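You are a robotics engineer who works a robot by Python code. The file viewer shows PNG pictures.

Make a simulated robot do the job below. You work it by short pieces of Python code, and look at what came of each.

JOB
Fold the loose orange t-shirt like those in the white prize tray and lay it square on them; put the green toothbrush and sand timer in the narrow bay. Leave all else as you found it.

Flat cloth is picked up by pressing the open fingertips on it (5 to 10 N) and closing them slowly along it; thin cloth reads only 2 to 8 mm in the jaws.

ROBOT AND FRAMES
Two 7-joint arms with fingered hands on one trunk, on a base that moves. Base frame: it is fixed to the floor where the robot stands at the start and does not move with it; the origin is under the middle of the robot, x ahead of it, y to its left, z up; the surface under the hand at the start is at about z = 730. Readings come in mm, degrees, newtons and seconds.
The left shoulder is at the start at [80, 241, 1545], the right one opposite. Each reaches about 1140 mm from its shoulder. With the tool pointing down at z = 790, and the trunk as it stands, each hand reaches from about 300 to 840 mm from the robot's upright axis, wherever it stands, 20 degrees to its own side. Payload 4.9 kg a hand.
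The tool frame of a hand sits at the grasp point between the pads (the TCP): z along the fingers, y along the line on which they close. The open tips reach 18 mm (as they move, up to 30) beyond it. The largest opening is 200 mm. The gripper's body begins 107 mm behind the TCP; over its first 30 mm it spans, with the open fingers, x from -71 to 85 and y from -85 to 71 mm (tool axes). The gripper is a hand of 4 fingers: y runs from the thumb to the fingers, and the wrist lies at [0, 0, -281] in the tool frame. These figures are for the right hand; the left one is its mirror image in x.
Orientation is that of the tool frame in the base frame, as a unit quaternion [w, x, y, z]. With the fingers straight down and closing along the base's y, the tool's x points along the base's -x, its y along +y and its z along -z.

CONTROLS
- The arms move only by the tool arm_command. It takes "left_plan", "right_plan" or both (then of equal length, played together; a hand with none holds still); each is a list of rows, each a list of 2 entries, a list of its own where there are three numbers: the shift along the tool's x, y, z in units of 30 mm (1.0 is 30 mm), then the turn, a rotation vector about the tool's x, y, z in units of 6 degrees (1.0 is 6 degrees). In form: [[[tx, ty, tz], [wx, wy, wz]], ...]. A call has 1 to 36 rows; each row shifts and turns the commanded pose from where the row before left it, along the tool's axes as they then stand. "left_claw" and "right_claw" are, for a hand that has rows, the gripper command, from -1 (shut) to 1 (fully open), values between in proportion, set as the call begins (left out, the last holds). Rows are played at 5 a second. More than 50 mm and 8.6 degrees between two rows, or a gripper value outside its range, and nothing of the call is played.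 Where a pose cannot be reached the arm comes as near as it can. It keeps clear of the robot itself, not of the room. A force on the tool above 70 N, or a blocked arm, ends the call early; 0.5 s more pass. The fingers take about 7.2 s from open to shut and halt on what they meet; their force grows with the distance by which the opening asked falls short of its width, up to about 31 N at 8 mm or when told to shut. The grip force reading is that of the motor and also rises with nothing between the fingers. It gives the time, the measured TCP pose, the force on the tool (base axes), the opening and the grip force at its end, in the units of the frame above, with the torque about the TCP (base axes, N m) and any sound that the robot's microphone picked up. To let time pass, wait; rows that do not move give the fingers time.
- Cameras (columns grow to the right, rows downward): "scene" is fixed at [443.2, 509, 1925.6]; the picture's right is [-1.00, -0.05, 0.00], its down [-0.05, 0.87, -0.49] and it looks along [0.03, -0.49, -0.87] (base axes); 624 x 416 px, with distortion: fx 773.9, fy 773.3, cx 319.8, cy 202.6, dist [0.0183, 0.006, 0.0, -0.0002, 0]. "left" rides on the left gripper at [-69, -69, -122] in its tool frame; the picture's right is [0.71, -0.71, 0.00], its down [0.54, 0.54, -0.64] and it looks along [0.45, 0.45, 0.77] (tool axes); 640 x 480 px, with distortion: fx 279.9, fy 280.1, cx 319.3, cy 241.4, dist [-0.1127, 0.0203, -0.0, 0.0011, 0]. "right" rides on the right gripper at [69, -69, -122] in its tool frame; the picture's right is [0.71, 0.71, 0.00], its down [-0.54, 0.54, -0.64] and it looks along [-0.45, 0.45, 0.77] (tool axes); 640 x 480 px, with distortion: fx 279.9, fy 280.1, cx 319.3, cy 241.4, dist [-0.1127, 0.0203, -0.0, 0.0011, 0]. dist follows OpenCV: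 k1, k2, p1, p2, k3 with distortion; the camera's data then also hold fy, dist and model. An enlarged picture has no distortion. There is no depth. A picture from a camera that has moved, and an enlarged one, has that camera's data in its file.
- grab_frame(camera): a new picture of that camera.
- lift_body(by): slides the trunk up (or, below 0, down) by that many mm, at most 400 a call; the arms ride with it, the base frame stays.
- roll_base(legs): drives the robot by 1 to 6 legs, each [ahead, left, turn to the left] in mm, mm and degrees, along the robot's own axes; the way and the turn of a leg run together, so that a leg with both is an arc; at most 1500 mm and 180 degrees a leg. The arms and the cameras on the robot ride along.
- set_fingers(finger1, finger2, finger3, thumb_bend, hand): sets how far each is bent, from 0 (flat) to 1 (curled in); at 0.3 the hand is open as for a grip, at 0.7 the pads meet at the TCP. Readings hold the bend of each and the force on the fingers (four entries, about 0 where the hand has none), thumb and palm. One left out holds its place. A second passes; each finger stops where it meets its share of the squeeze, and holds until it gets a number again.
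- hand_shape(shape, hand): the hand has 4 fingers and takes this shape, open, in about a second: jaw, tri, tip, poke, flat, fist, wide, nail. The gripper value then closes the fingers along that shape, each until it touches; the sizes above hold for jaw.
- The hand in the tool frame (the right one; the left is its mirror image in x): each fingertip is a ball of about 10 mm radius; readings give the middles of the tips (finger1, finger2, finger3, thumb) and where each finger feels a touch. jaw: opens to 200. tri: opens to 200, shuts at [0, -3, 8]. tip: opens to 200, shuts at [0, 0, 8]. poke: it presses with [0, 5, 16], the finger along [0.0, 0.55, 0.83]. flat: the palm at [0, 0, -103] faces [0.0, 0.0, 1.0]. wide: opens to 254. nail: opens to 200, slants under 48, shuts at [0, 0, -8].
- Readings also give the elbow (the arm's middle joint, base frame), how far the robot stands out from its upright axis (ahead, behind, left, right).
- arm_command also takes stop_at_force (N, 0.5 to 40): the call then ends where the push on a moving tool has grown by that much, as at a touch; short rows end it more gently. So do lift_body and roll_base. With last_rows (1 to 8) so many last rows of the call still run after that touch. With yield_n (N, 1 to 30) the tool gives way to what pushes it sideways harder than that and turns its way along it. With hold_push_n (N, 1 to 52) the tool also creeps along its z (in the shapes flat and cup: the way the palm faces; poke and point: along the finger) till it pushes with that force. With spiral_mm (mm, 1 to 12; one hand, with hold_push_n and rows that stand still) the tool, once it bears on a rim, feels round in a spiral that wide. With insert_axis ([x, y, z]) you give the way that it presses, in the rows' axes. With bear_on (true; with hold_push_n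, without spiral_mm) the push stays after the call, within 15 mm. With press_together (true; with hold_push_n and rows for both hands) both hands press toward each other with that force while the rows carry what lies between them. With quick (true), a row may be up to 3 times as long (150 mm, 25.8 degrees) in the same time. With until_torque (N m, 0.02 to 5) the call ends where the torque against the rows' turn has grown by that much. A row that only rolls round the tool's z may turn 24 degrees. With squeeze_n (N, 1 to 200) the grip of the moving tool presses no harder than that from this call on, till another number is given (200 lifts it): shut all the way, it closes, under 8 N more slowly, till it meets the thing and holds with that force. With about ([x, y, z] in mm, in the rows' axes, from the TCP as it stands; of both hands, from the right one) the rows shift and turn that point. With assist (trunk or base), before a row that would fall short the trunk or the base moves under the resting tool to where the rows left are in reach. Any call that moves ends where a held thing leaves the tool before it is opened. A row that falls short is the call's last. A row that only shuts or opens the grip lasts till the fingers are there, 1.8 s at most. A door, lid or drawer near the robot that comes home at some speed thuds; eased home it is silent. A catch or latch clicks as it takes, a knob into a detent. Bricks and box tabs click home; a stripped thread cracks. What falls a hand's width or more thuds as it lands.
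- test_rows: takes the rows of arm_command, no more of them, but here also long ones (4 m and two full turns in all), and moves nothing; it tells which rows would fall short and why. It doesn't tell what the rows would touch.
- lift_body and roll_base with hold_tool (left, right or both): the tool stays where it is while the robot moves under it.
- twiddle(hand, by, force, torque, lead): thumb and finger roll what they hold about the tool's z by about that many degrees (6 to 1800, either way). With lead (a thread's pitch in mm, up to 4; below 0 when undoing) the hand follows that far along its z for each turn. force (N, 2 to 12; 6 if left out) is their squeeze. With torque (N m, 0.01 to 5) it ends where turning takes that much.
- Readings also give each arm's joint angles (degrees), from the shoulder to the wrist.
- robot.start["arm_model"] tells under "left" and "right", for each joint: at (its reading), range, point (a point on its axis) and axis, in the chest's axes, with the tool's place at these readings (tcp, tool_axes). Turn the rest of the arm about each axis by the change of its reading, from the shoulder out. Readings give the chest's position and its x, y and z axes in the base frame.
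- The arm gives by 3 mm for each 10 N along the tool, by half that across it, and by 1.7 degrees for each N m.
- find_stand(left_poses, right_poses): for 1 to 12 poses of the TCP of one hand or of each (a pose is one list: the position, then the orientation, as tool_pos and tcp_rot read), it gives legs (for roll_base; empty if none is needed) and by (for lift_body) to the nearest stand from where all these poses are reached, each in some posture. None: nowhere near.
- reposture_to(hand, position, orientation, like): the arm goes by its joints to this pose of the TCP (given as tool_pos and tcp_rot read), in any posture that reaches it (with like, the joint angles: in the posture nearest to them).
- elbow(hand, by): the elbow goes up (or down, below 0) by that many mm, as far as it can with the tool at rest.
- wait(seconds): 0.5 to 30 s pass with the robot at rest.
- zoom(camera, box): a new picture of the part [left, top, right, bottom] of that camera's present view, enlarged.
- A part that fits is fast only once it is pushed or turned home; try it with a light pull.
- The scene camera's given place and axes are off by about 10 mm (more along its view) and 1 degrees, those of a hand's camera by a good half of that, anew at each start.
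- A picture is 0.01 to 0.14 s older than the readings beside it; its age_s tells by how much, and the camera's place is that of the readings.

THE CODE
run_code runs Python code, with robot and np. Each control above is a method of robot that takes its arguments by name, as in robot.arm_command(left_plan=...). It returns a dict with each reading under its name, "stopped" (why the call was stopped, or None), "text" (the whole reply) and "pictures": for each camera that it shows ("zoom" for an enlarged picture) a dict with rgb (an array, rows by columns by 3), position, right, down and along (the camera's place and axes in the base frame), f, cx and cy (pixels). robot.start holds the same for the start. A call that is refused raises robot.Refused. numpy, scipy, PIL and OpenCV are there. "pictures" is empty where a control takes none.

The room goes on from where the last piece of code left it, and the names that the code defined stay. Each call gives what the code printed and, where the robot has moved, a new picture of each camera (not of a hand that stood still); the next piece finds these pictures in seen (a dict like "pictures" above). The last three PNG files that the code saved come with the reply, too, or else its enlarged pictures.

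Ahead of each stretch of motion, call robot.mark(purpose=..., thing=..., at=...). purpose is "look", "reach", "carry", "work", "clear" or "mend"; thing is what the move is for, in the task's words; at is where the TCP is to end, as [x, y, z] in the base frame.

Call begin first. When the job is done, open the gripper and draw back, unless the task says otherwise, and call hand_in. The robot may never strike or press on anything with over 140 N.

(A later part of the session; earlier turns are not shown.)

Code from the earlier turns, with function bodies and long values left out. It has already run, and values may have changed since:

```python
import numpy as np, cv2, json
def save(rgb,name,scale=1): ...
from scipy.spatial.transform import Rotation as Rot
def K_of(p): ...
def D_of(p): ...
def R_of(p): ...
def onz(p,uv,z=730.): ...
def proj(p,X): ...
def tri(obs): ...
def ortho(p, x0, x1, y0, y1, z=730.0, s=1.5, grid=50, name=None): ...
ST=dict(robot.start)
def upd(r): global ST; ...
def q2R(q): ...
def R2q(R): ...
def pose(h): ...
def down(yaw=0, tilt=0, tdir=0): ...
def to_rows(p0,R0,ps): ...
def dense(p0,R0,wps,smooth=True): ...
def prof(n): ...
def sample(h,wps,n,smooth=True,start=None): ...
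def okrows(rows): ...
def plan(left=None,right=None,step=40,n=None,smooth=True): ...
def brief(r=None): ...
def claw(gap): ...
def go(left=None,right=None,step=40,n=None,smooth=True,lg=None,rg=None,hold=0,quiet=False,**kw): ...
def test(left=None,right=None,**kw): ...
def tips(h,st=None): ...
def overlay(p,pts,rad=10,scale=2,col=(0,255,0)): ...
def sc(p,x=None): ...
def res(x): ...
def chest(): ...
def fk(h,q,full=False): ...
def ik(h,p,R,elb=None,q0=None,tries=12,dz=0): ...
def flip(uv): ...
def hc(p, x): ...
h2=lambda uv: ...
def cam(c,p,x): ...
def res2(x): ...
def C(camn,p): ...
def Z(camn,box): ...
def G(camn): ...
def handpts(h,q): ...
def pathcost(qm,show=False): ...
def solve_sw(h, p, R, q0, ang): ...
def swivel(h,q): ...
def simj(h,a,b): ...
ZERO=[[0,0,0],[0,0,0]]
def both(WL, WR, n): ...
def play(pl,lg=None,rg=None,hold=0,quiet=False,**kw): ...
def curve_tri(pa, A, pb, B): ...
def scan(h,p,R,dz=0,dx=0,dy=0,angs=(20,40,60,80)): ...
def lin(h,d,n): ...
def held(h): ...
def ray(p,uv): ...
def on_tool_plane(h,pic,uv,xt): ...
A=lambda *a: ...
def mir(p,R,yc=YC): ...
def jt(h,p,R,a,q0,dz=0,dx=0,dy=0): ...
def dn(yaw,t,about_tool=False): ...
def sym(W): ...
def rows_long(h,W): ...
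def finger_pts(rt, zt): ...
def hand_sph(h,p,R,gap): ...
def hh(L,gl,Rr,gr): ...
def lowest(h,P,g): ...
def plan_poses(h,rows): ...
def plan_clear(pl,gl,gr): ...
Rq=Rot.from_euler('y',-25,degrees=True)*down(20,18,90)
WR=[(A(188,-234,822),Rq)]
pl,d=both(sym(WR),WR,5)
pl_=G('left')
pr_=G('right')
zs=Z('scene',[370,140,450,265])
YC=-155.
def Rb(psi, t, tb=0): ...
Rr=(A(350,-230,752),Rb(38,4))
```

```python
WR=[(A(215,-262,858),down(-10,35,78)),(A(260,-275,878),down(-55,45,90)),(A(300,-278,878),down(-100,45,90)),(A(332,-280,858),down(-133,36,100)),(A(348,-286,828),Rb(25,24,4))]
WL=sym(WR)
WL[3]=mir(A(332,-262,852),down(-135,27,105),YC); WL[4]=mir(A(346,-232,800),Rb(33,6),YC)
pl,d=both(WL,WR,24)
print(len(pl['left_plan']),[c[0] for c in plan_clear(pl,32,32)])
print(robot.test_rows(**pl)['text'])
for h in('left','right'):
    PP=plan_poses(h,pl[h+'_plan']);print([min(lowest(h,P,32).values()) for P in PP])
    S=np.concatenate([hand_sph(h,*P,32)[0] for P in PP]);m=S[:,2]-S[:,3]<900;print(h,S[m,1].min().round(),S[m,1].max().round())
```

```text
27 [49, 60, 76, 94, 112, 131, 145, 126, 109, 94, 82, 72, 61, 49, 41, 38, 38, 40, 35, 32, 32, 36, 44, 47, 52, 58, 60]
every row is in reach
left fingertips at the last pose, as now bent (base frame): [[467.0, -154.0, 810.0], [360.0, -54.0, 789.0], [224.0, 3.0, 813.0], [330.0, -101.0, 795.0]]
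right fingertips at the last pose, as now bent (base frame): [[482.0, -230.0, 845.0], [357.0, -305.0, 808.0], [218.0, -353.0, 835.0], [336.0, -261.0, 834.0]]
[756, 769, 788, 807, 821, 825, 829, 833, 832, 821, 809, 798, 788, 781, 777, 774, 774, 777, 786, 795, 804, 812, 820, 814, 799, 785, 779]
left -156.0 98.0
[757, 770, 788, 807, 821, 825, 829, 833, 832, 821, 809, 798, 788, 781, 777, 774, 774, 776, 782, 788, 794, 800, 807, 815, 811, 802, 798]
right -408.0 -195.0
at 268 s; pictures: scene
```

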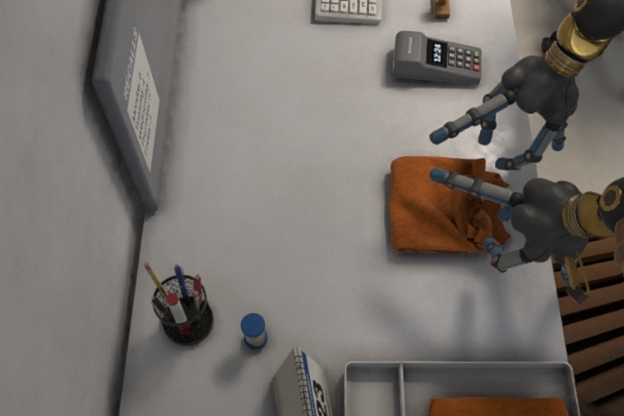

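```python
robot.mark(purpose='reach',thing='fold corners of the folded orange t-shirt',at=[346,-80,752])
r=play(pl,lg=32,rg=32)
pl_=G('left');pr_=G('right')
save(pl_['rgb'][::-1,::-1],'b.png',2);save(pr_['rgb'][::-1,::-1],'c.png',2)
ortho(pl_,120,420,-280,-20,z=748,s=3,grid=20,name='a.png')
```

```text
left p [345.9 -77.6 799.7] z [-0.06 -0.08 -0.99] y [ 0.54  0.83 -0.1 ] F [0.8, 0.9, 1.1] gap 30.4 grip 0.0 J [33.3, 71.1, -121.6, 98.9, 68.6, -59.9, 131.9] elb [240.0, 292.0, 1278.9]
right p [ 347.7 -285.8  827.7] z [-0.17  0.43 -0.88] y [ 0.39 -0.8  -0.46] F [-0.2, 0.7, 0.4] gap 33.6 grip 0.1 J [58.6, 56.6, -108.9, 96.9, 80.3, -67.3, 104.4] elb [98.0, -681.0, 1187.0]
t 273.9 stopped None chest [-199.7, -149.1, 1444.5]
  > left joints allow a turn about the tool's z of: [310.0, -80.0]
  > right joints allow a turn about the tool's z of: [70.0, -270.0]
at 274 s; pictures: scene, right, left, b.png, c.png, a.png
```

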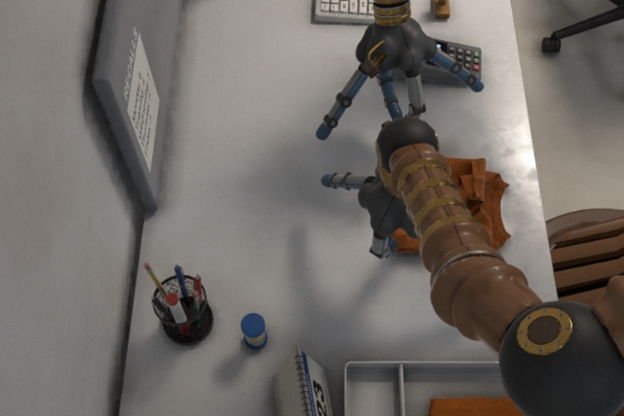

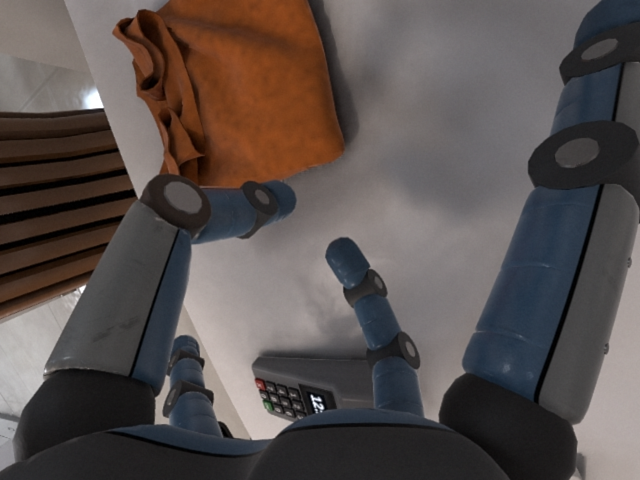

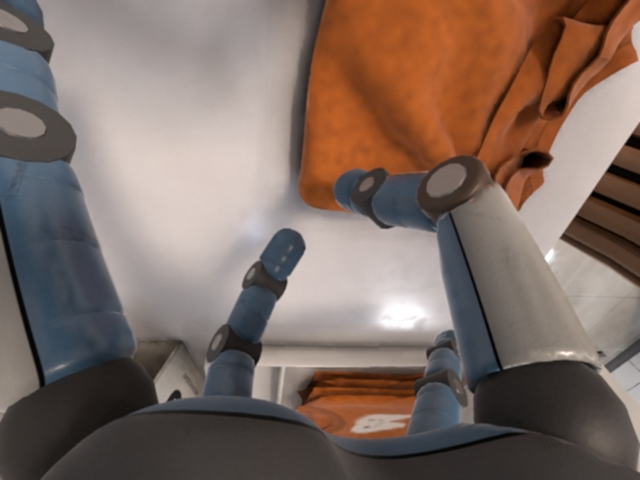

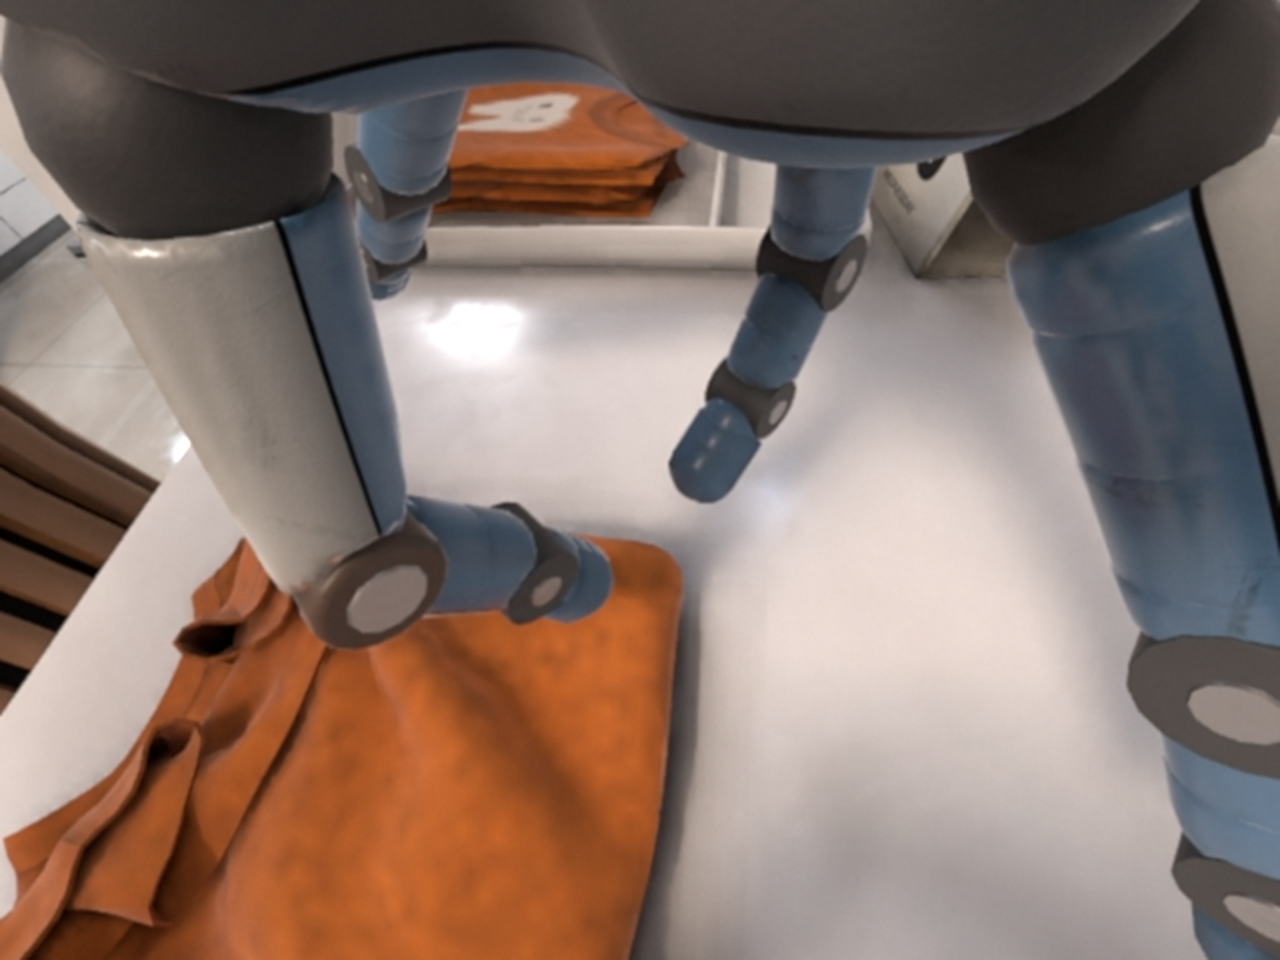

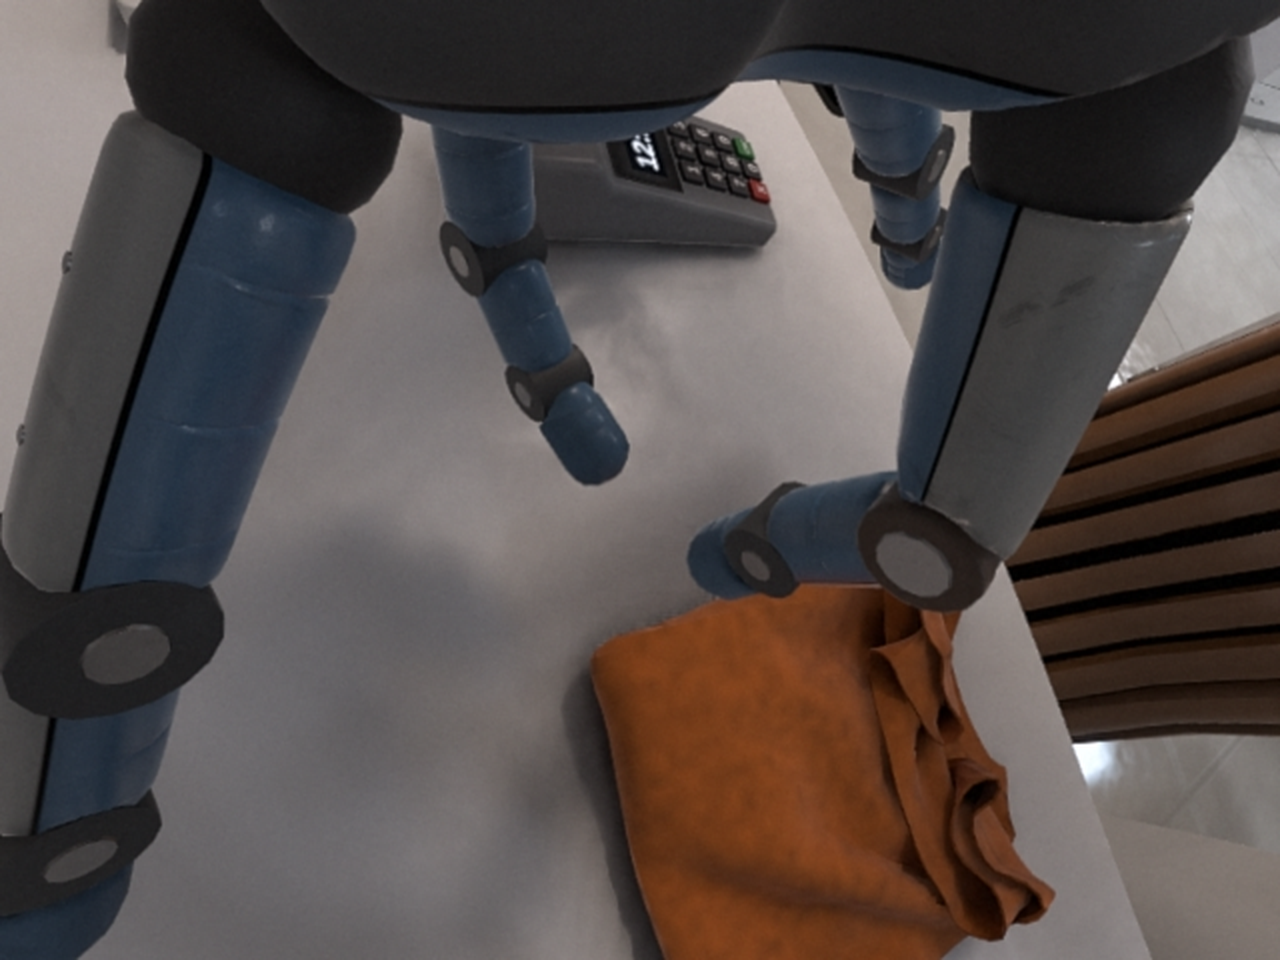

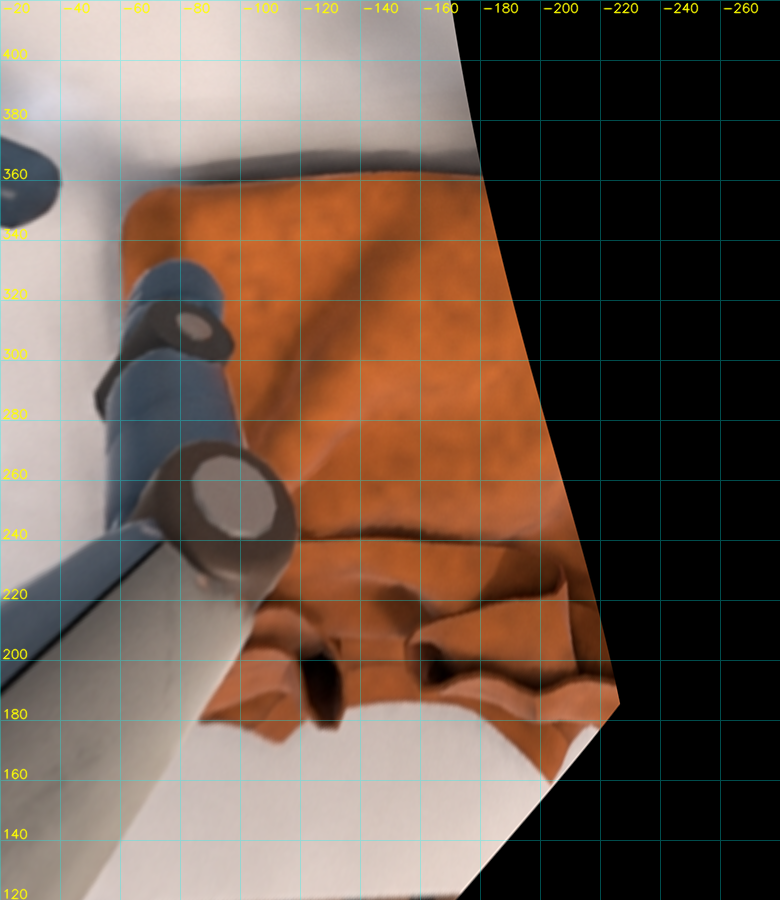

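```python
T=mir(A(347,-234,756),Rb(33,3),YC);print(T[0])
r=go(left=[(T[0]+[0,0,22],T[1]),T],n=6,quiet=True)
r=upd(robot.arm_command(left_plan=[ZERO]*5,hold_push_n=7)); brief(r)
print(ST['left_touch'])
pl_=G('left');pr_=G('right')
save(pl_['rgb'][::-1,::-1],'b.png',2)
zs=Z('scene',[360,200,440,280]); save(zs['rgb'],'a.png',1.5)
```

```text
[347. -76. 756.]
left p [346.3 -76.2 752.4] z [-0.03 -0.05 -1.  ] y [ 0.54  0.84 -0.06] F [0.5, -0.3, 4.9] gap 31.7 grip 0.1 J [31.1, 67.7, -123.8, 94.0, 64.3, -58.4, 133.0] elb [238.0, 273.0, 1253.0]
right p [ 347.8 -286.1  827.8] z [-0.17  0.43 -0.89] y [ 0.39 -0.8  -0.46] F [-0.2, -2.0, -0.3] gap 33.6 grip 0.0 J [58.6, 56.6, -108.9, 96.9, 80.3, -67.3, 104.3] elb [98.0, -681.0, 1187.0]
t 276.9 stopped None chest [-200.3, -149.2, 1444.0]
  > left joints allow a turn about the tool's z of: [310.0, -80.0]
[None, None, None, [1.2, -9.4, 20.5]]
at 277 s; pictures: scene, left, b.png, a.png
```

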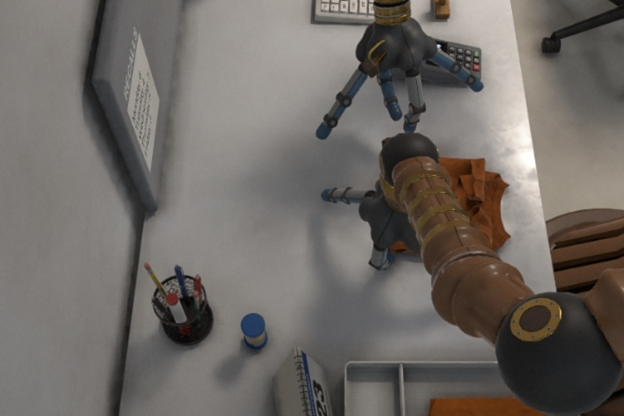

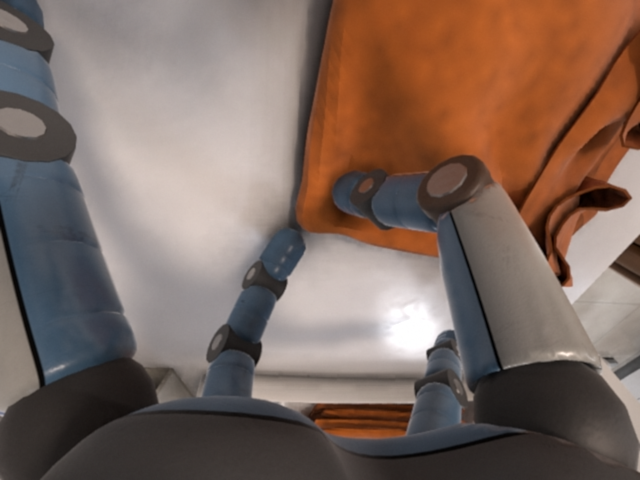

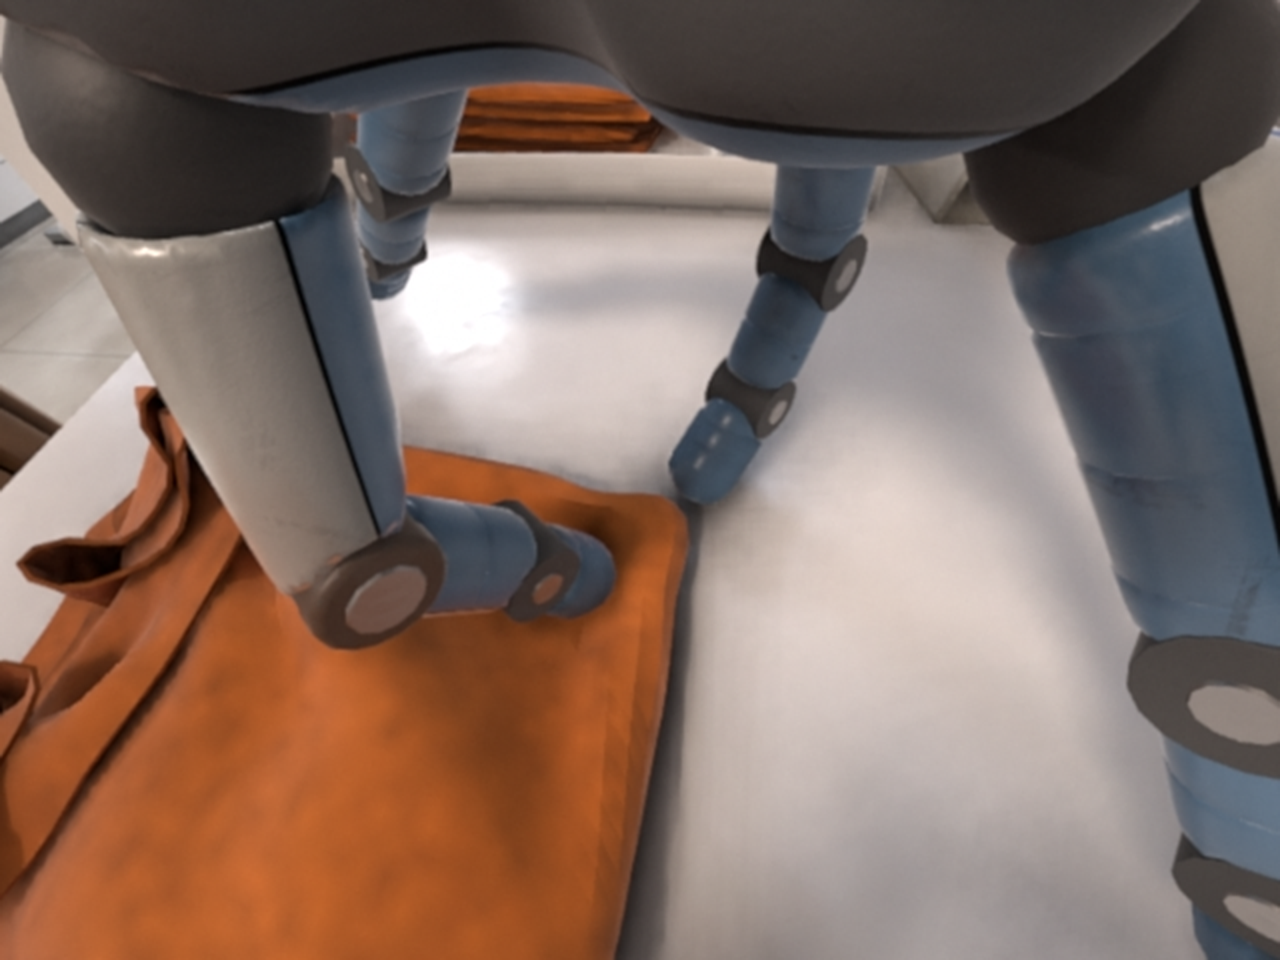

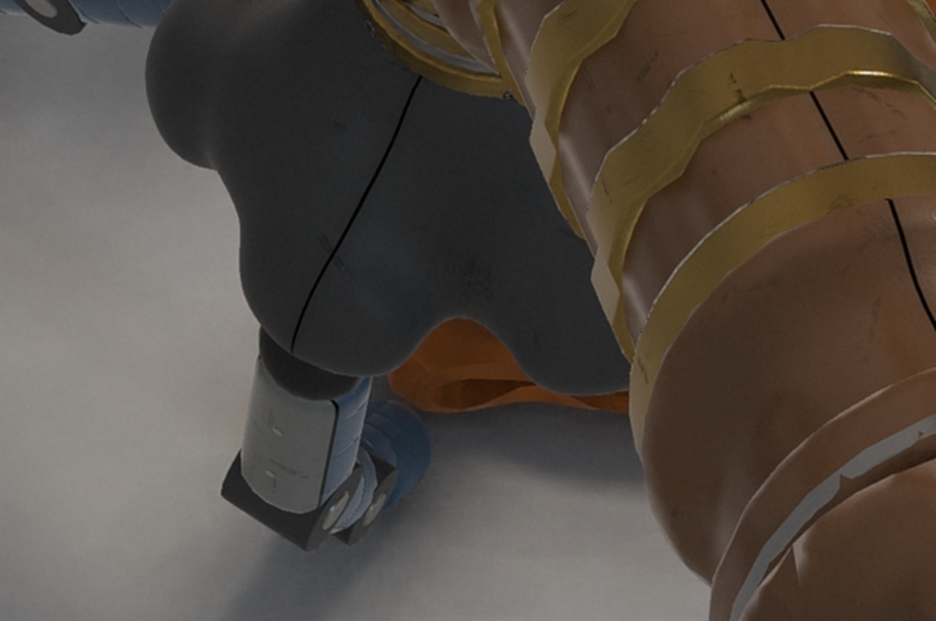

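```python
p,R=pose('left')
inw=-R.apply([0,1,0]);inw[2]=0;inw/=np.linalg.norm(inw);print(inw)
ps=[(p+inw*1.8*(i+1),R) for i in range(6)]
r=upd(robot.arm_command(left_plan=to_rows(p,R,ps)+[ZERO]*4,left_claw=-1,hold_push_n=7,squeeze_n=14)); brief(r)
print(held('left'),ST['left_touch'],ST['left_bend'])
pl_=G('left')
save(pl_['rgb'][::-1,::-1],'b.png',2)
zl=Z('left',[250,150,410,290]);save(zl['rgb'][::-1,::-1],'c.png',1.6)
zs=Z('scene',[370,220,430,270]); save(zs['rgb'],'a.png',1.5)
```

```text
[-0.54293121 -0.83977717  0.        ]
left p [340.9 -85.8 751.4] z [-0.03 -0.05 -1.  ] y [ 0.54  0.84 -0.06] F [-0.4, 1.3, 6.8] gap 5.8 grip 14.4 J [30.3, 67.1, -123.5, 94.2, 63.4, -59.1, 134.2] elb [239.0, 267.0, 1249.0]
right p [ 347.7 -286.2  828. ] z [-0.17  0.43 -0.89] y [ 0.39 -0.8  -0.46] F [-0.1, -2.1, -0.3] gap 33.6 grip 0.0 J [58.6, 56.6, -108.9, 96.9, 80.3, -67.3, 104.3] elb [98.0, -681.0, 1187.0]
t 279.4 stopped None chest [-200.5, -149.4, 1444.0]
  > left joints allow a turn about the tool's z of: [310.0, -80.0]
(18.8, [2.0, 3.0, 9.0], [2.0, -16.0, 6.0], 14.4) [None, None, None, [1.2, -9.4, 20.5]] [0.2, 0.71, 0.16, 0.66]
at 280 s; pictures: scene, left, b.png, c.png, a.png
```

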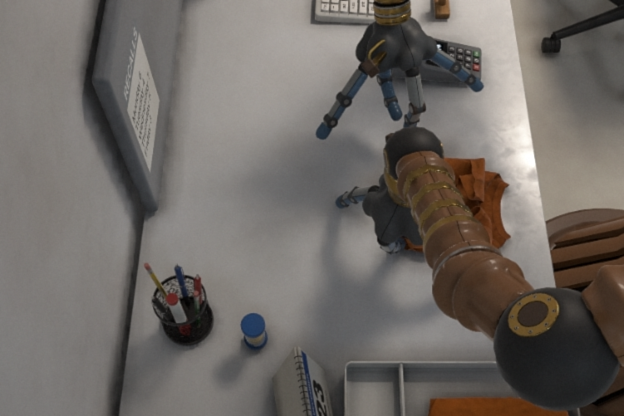

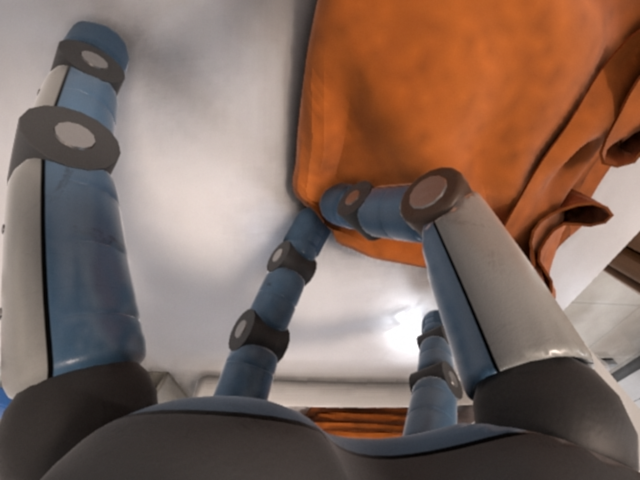

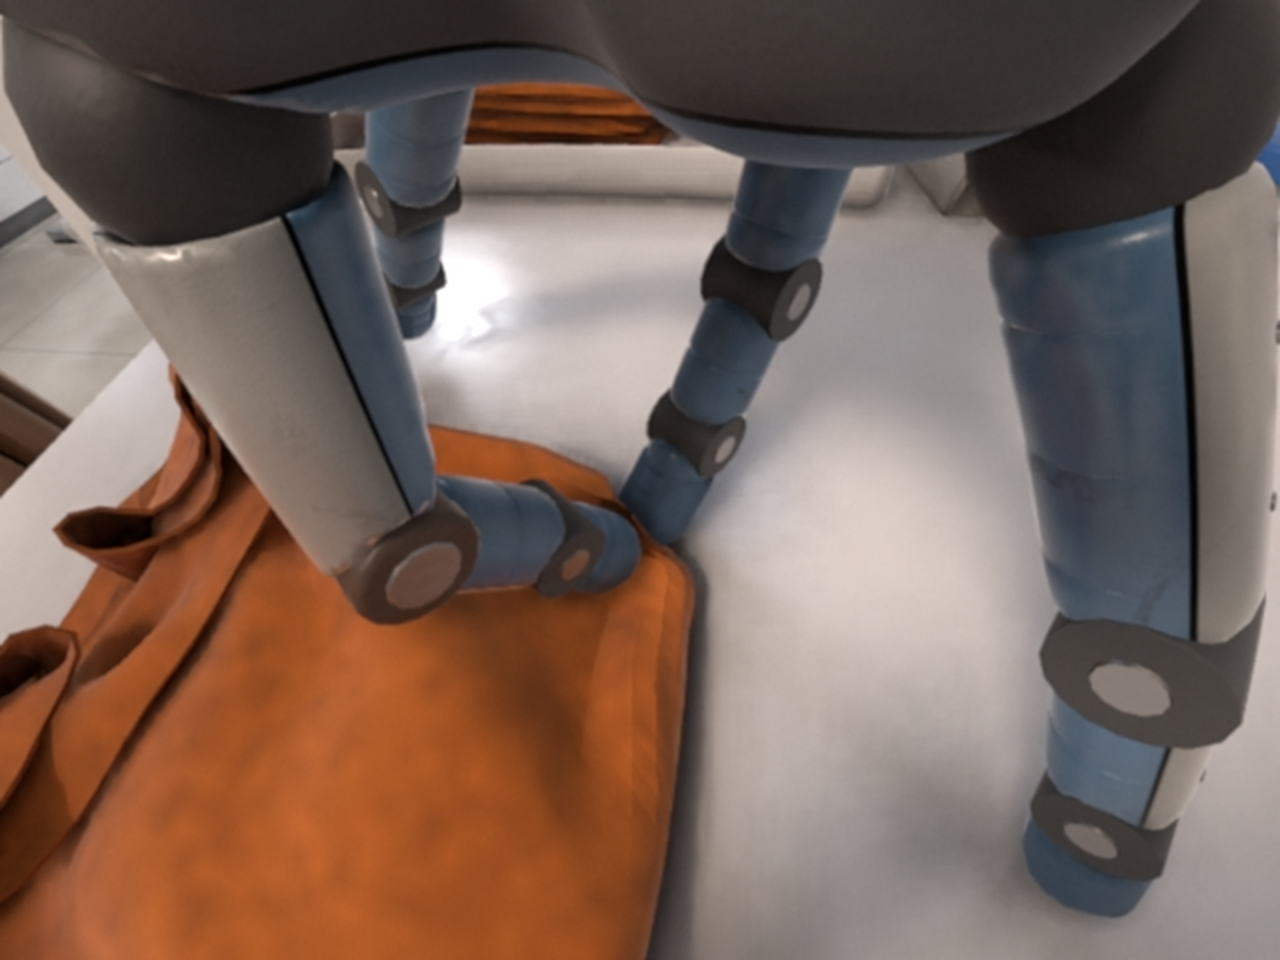

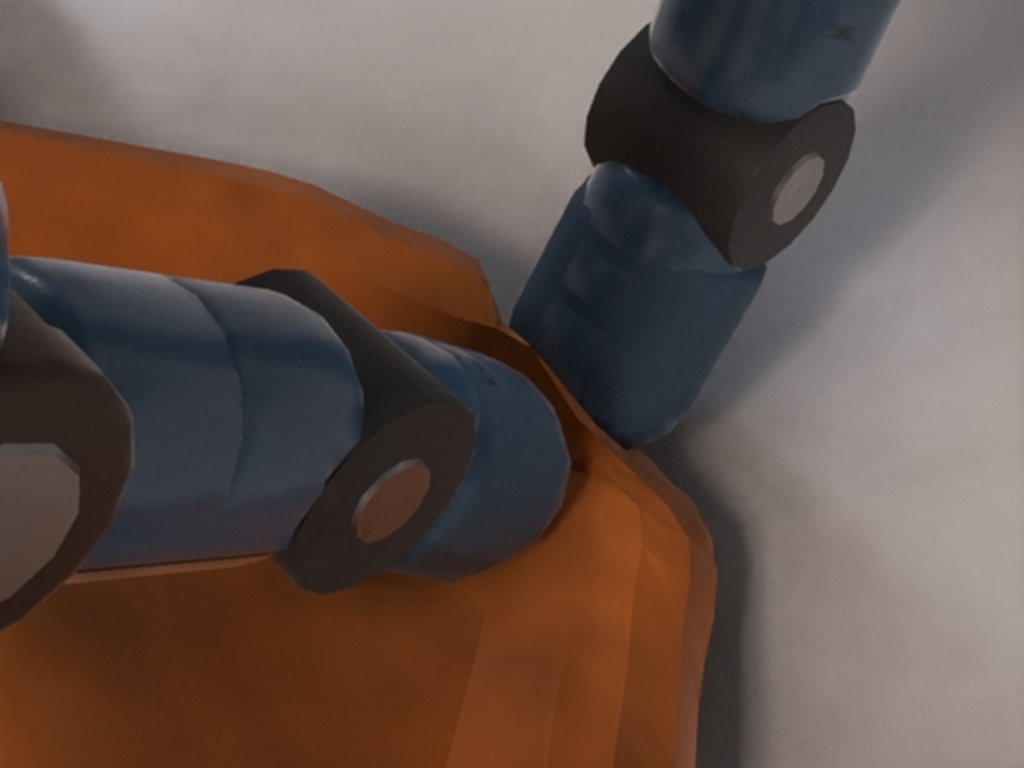

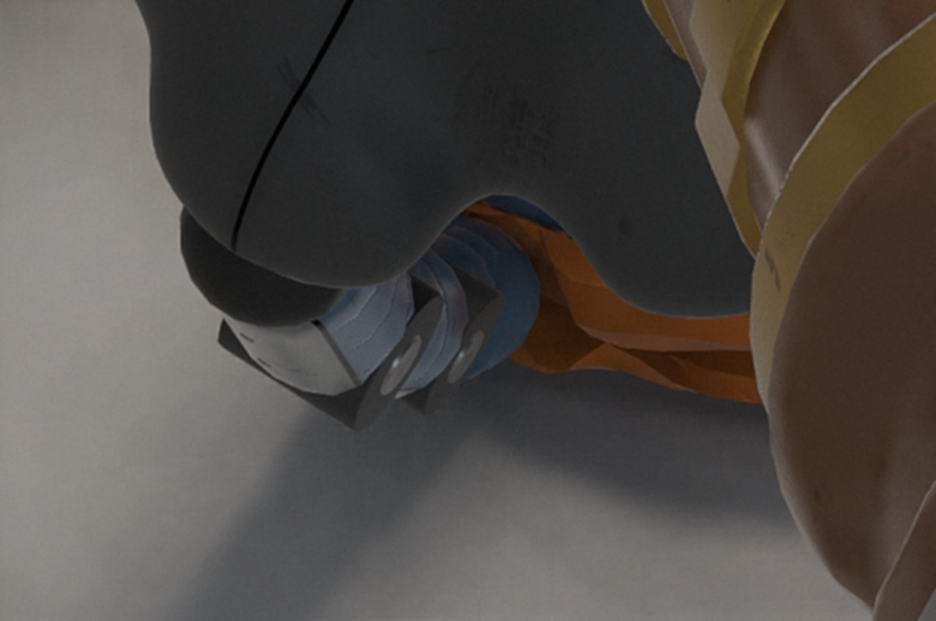

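```python
pr_=G('right')
ortho(pr_,260,420,-290,-130,z=746,s=5,grid=20,name='a.png')
for z in(735,745,755): print(z,onz(pr_,flip((594,660)),z).round(),onz(pr_,flip((660,626)),z).round(),onz(pr_,flip((610,770)),z).round())
def at_pinch(h,P,R,off=None):
    t=np.array(ST[h+'_fingertips']);o=(t[1]+t[3])/2 if off is None else np.array(off)
    return np.array(P,float)-R.apply(o),R
def pinch(h):
    t=tips(h);return (t[1]+t[3])/2
print(pinch('left'))
mR=lambda R:mir(A(0,0,0),R)[1]
L1=at_pinch('left',(345,-82,753),mR(Rb(10,38)))
print(L1[0],lowest('left',L1,0),hh(L1,0,(A(350,-232,752),Rb(33,3)),32),hh(L1,0,(A(344,-222,752),Rb(33,3)),0))
q,e=solve_sw('left',L1[0],L1[1],np.array(ST['left_joint angles']),swivel('left',np.array(ST['left_joint angles'])));print(q.round(),e)
```

```text
735 [[ 355. -239.  735.]] [[ 324. -245.  735.]] [[ 360. -196.  735.]]
745 [[ 358. -239.  745.]] [[ 327. -245.  745.]] [[ 362. -198.  745.]]
755 [[ 360. -240.  755.]] [[ 331. -245.  755.]] [[ 364. -201.  755.]]
[335.83279903 -90.69749535 744.48693168]
[348.23872068 -72.84633507 754.78146199] {'f2': 732, 'palm': 805, 'th': 744, 's+': 740, 's-': 740, 'wrist': 820, 'cam': 874} (39, 's-', 's+') (37, 'th', 'cam')
[  48.   62. -125.   85.  106.  -37.  103.] 4.117669824145368e-13
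at 280 s; pictures: a.png
```

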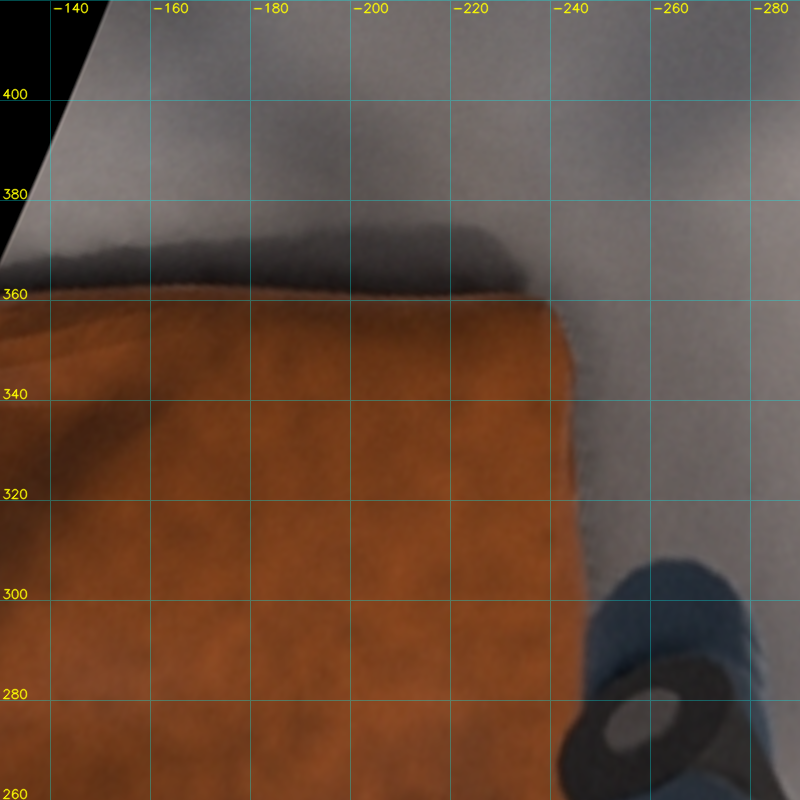

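```python
WL=[at_pinch('left',(340,-85,755),mR(Rb(22,20))),at_pinch('left',(344,-80,759),mR(Rb(13,34))),at_pinch('left',(344,-80,759),mR(Rb(12,36))),at_pinch('left',(344,-80,759),mR(Rb(12,36)))]
WR=[(A(350,-268,815),Rb(28,18,2)),(A(352,-243,800),Rb(32,8)),(A(352,-231.5,782),Rb(33,3)),(A(352,-231,756),Rb(33,3))]
pl,d=both(WL,WR,11)
print(len(pl['left_plan']),[c[0] for c in plan_clear(pl,0,33)],[min(lowest('left',P,0).values()) for P in plan_poses('left',pl['left_plan'])])
print(robot.test_rows(**pl)['text'].split('\n')[0])
r=play(pl,quiet=True)
r=upd(robot.arm_command(right_plan=[ZERO]*5,hold_push_n=7)); brief(r)
print(held('left'))
pl_=G('left');pr_=G('right')
save(pl_['rgb'][::-1,::-1],'b.png',2);save(pr_['rgb'][::-1,::-1],'c.png',2)
```

```text
11 [59, 65, 72, 68, 65, 63, 60, 58, 44, 41, 37] [733, 735, 736, 738, 738, 739, 739, 739, 738, 738, 738]
every row is in reach
left p [347.1 -69.8 759. ] z [-0.12 -0.57 -0.81] y [ 0.16  0.79 -0.59] F [0.3, 2.1, 0.3] gap 5.8 grip 14.4 J [52.4, 56.1, -117.5, 87.4, 91.2, -47.8, 108.3] elb [123.0, 356.0, 1180.0]
right p [ 351.8 -229.5  754.5] z [-0.04  0.05 -1.  ] y [ 0.55 -0.84 -0.06] F [-0.5, 0.5, 3.0] gap 33.9 grip 0.1 J [39.0, 56.8, -114.0, 93.7, 56.2, -70.3, 124.0] elb [182.0, -589.0, 1186.0]
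t 283.6 stopped None chest [-200.2, -147.6, 1445.1]
  > right joints allow a turn about the tool's z of: [80.0, -310.0]
(18.9, [1.0, 3.0, 8.0], [2.0, -16.0, 6.0], 14.4)
at 284 s; pictures: scene, right, left, b.png, c.png
```

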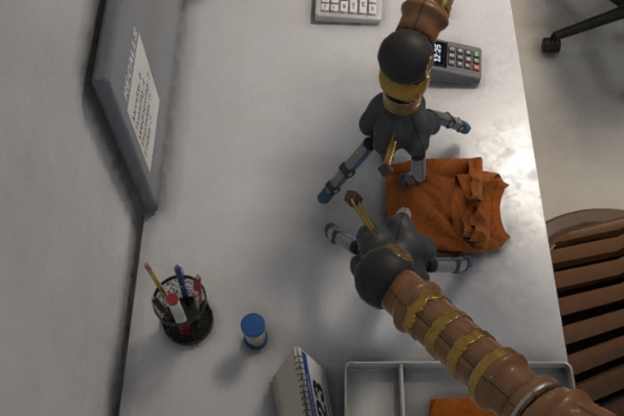

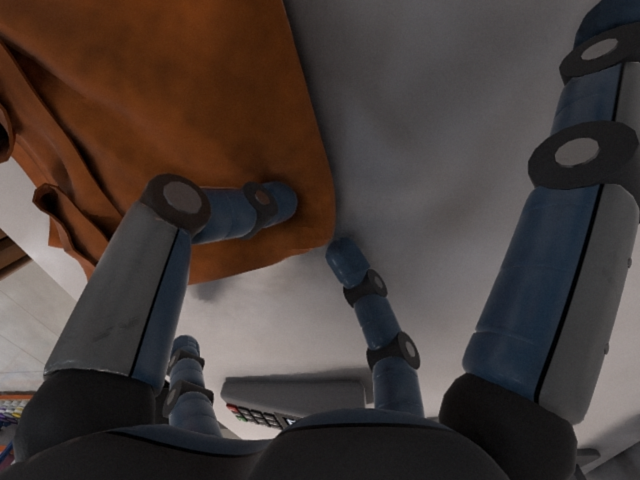

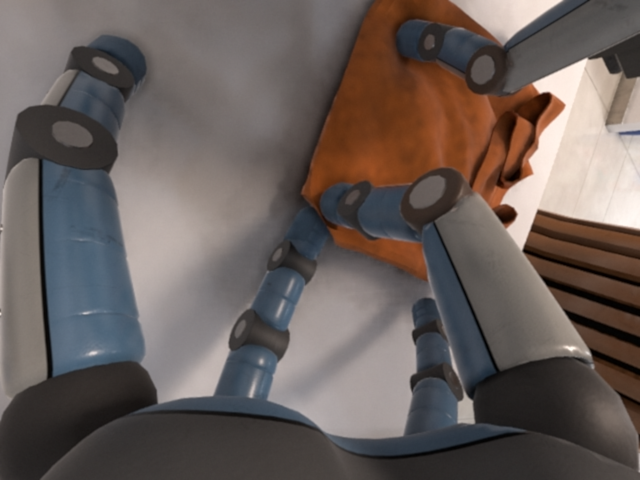

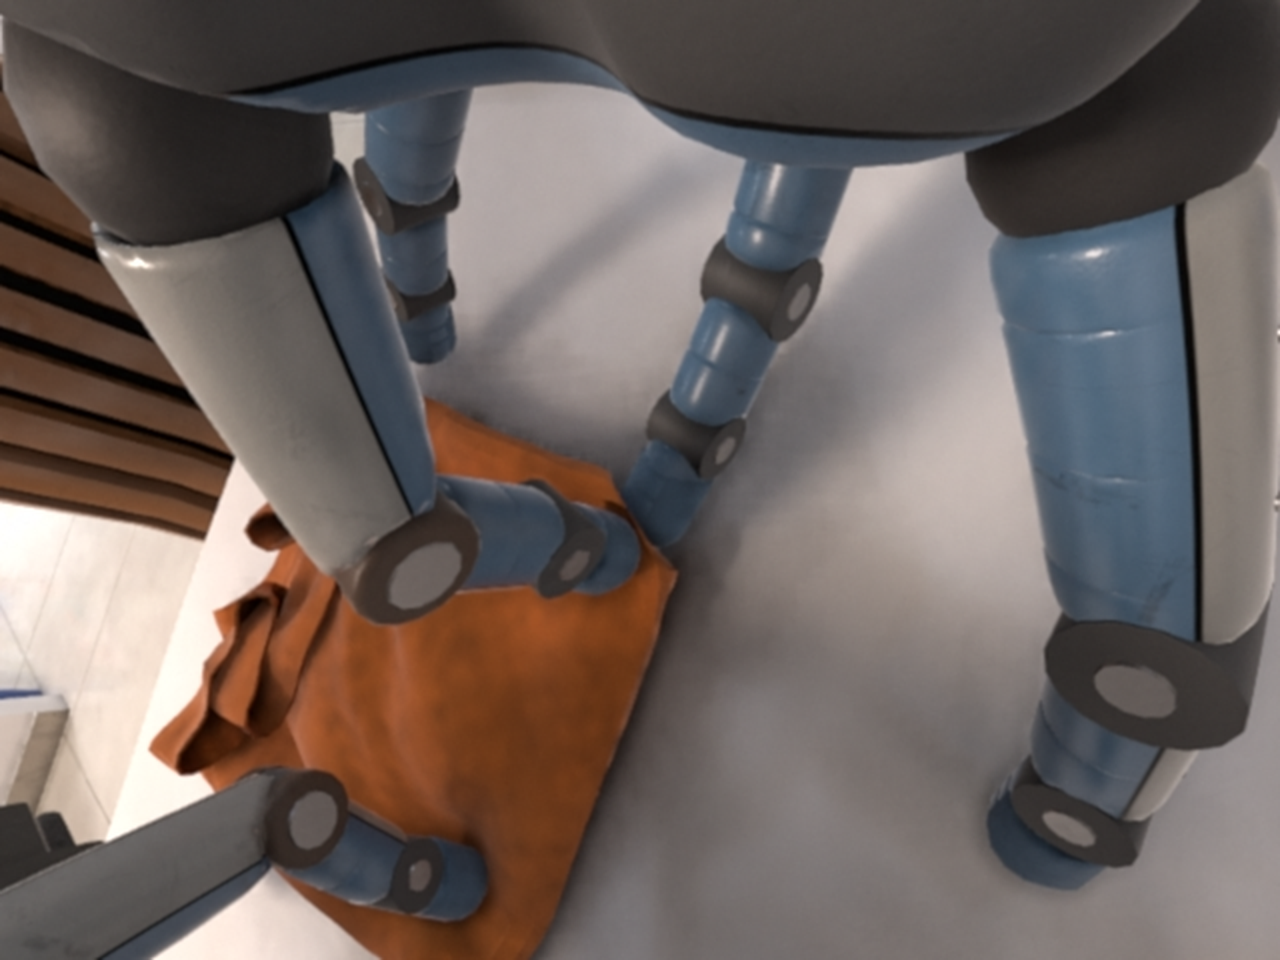

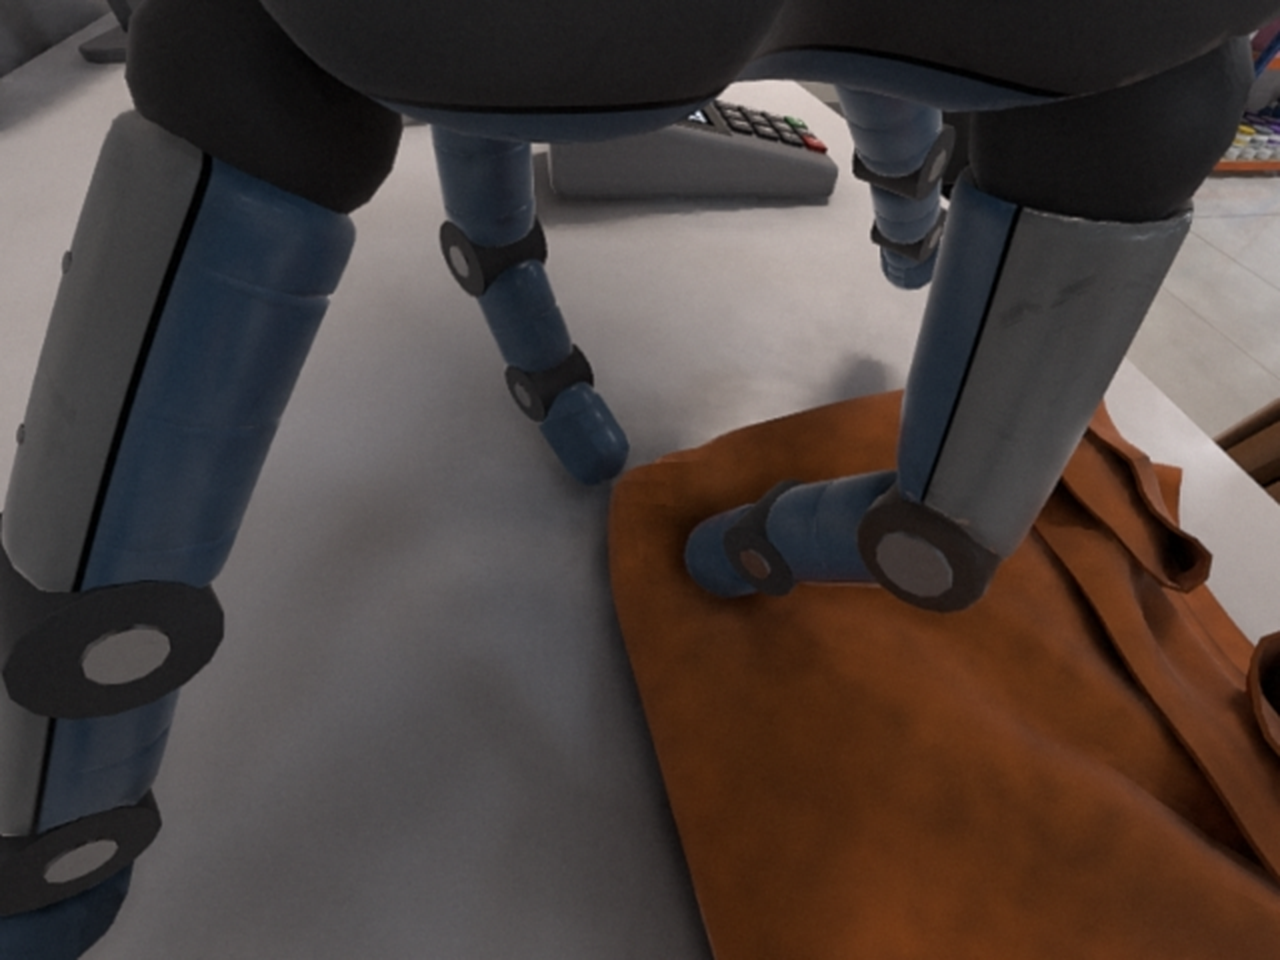

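```python
r=upd(robot.arm_command(right_plan=[ZERO]*3,hold_push_n=8)); print(pose('right')[0],ST['right_ft_force'])
p,R=pose('right')
inw=-R.apply([0,1,0]);inw[2]=0;inw/=np.linalg.norm(inw);print(inw)
ps=[(p+inw*1.6*(i+1),R) for i in range(6)]
r=upd(robot.arm_command(right_plan=to_rows(p,R,ps)+[ZERO]*4,right_claw=-1,hold_push_n=7,squeeze_n=14)); brief(r)
print(held('left'),held('right'),pinch('left'),pinch('right'))
pr_=G('right')
save(pr_['rgb'][::-1,::-1],'b.png',2)
zr=Z('right',[240,150,400,290]);save(zr['rgb'][::-1,::-1],'c.png',1.6)
```

```text
[ 351.8 -229.5  753.7] [-0.5, -3.3, 9.0]
[-0.54662417  0.83737806  0.        ]
left p [347.  -69.7 759.2] z [-0.12 -0.57 -0.81] y [ 0.16  0.79 -0.59] F [0.3, 2.2, 0.4] gap 5.8 grip 14.4 J [52.4, 56.1, -117.5, 87.4, 91.2, -47.8, 108.3] elb [122.0, 356.0, 1180.0]
right p [ 346.5 -221.7  753.1] z [-0.03  0.04 -1.  ] y [ 0.54 -0.84 -0.05] F [-0.4, -0.4, 5.7] gap 8.3 grip 13.6 J [38.2, 56.2, -113.8, 93.9, 55.3, -71.1, 125.1] elb [182.0, -583.0, 1182.0]
t 287.5 stopped None chest [-200.3, -147.6, 1445.1]
  > right joints allow a turn about the tool's z of: [80.0, -310.0]
(18.9, [1.0, 3.0, 8.0], [2.0, -16.0, 6.0], 14.4) (21.1, [0.0, 4.0, 8.0], [-0.0, -17.0, 6.0], 13.6) [344.02404647 -78.21162299 757.58414895] [ 342.46612108 -215.83209329  746.42295037]
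at 288 s; pictures: scene, right, b.png, c.png
```

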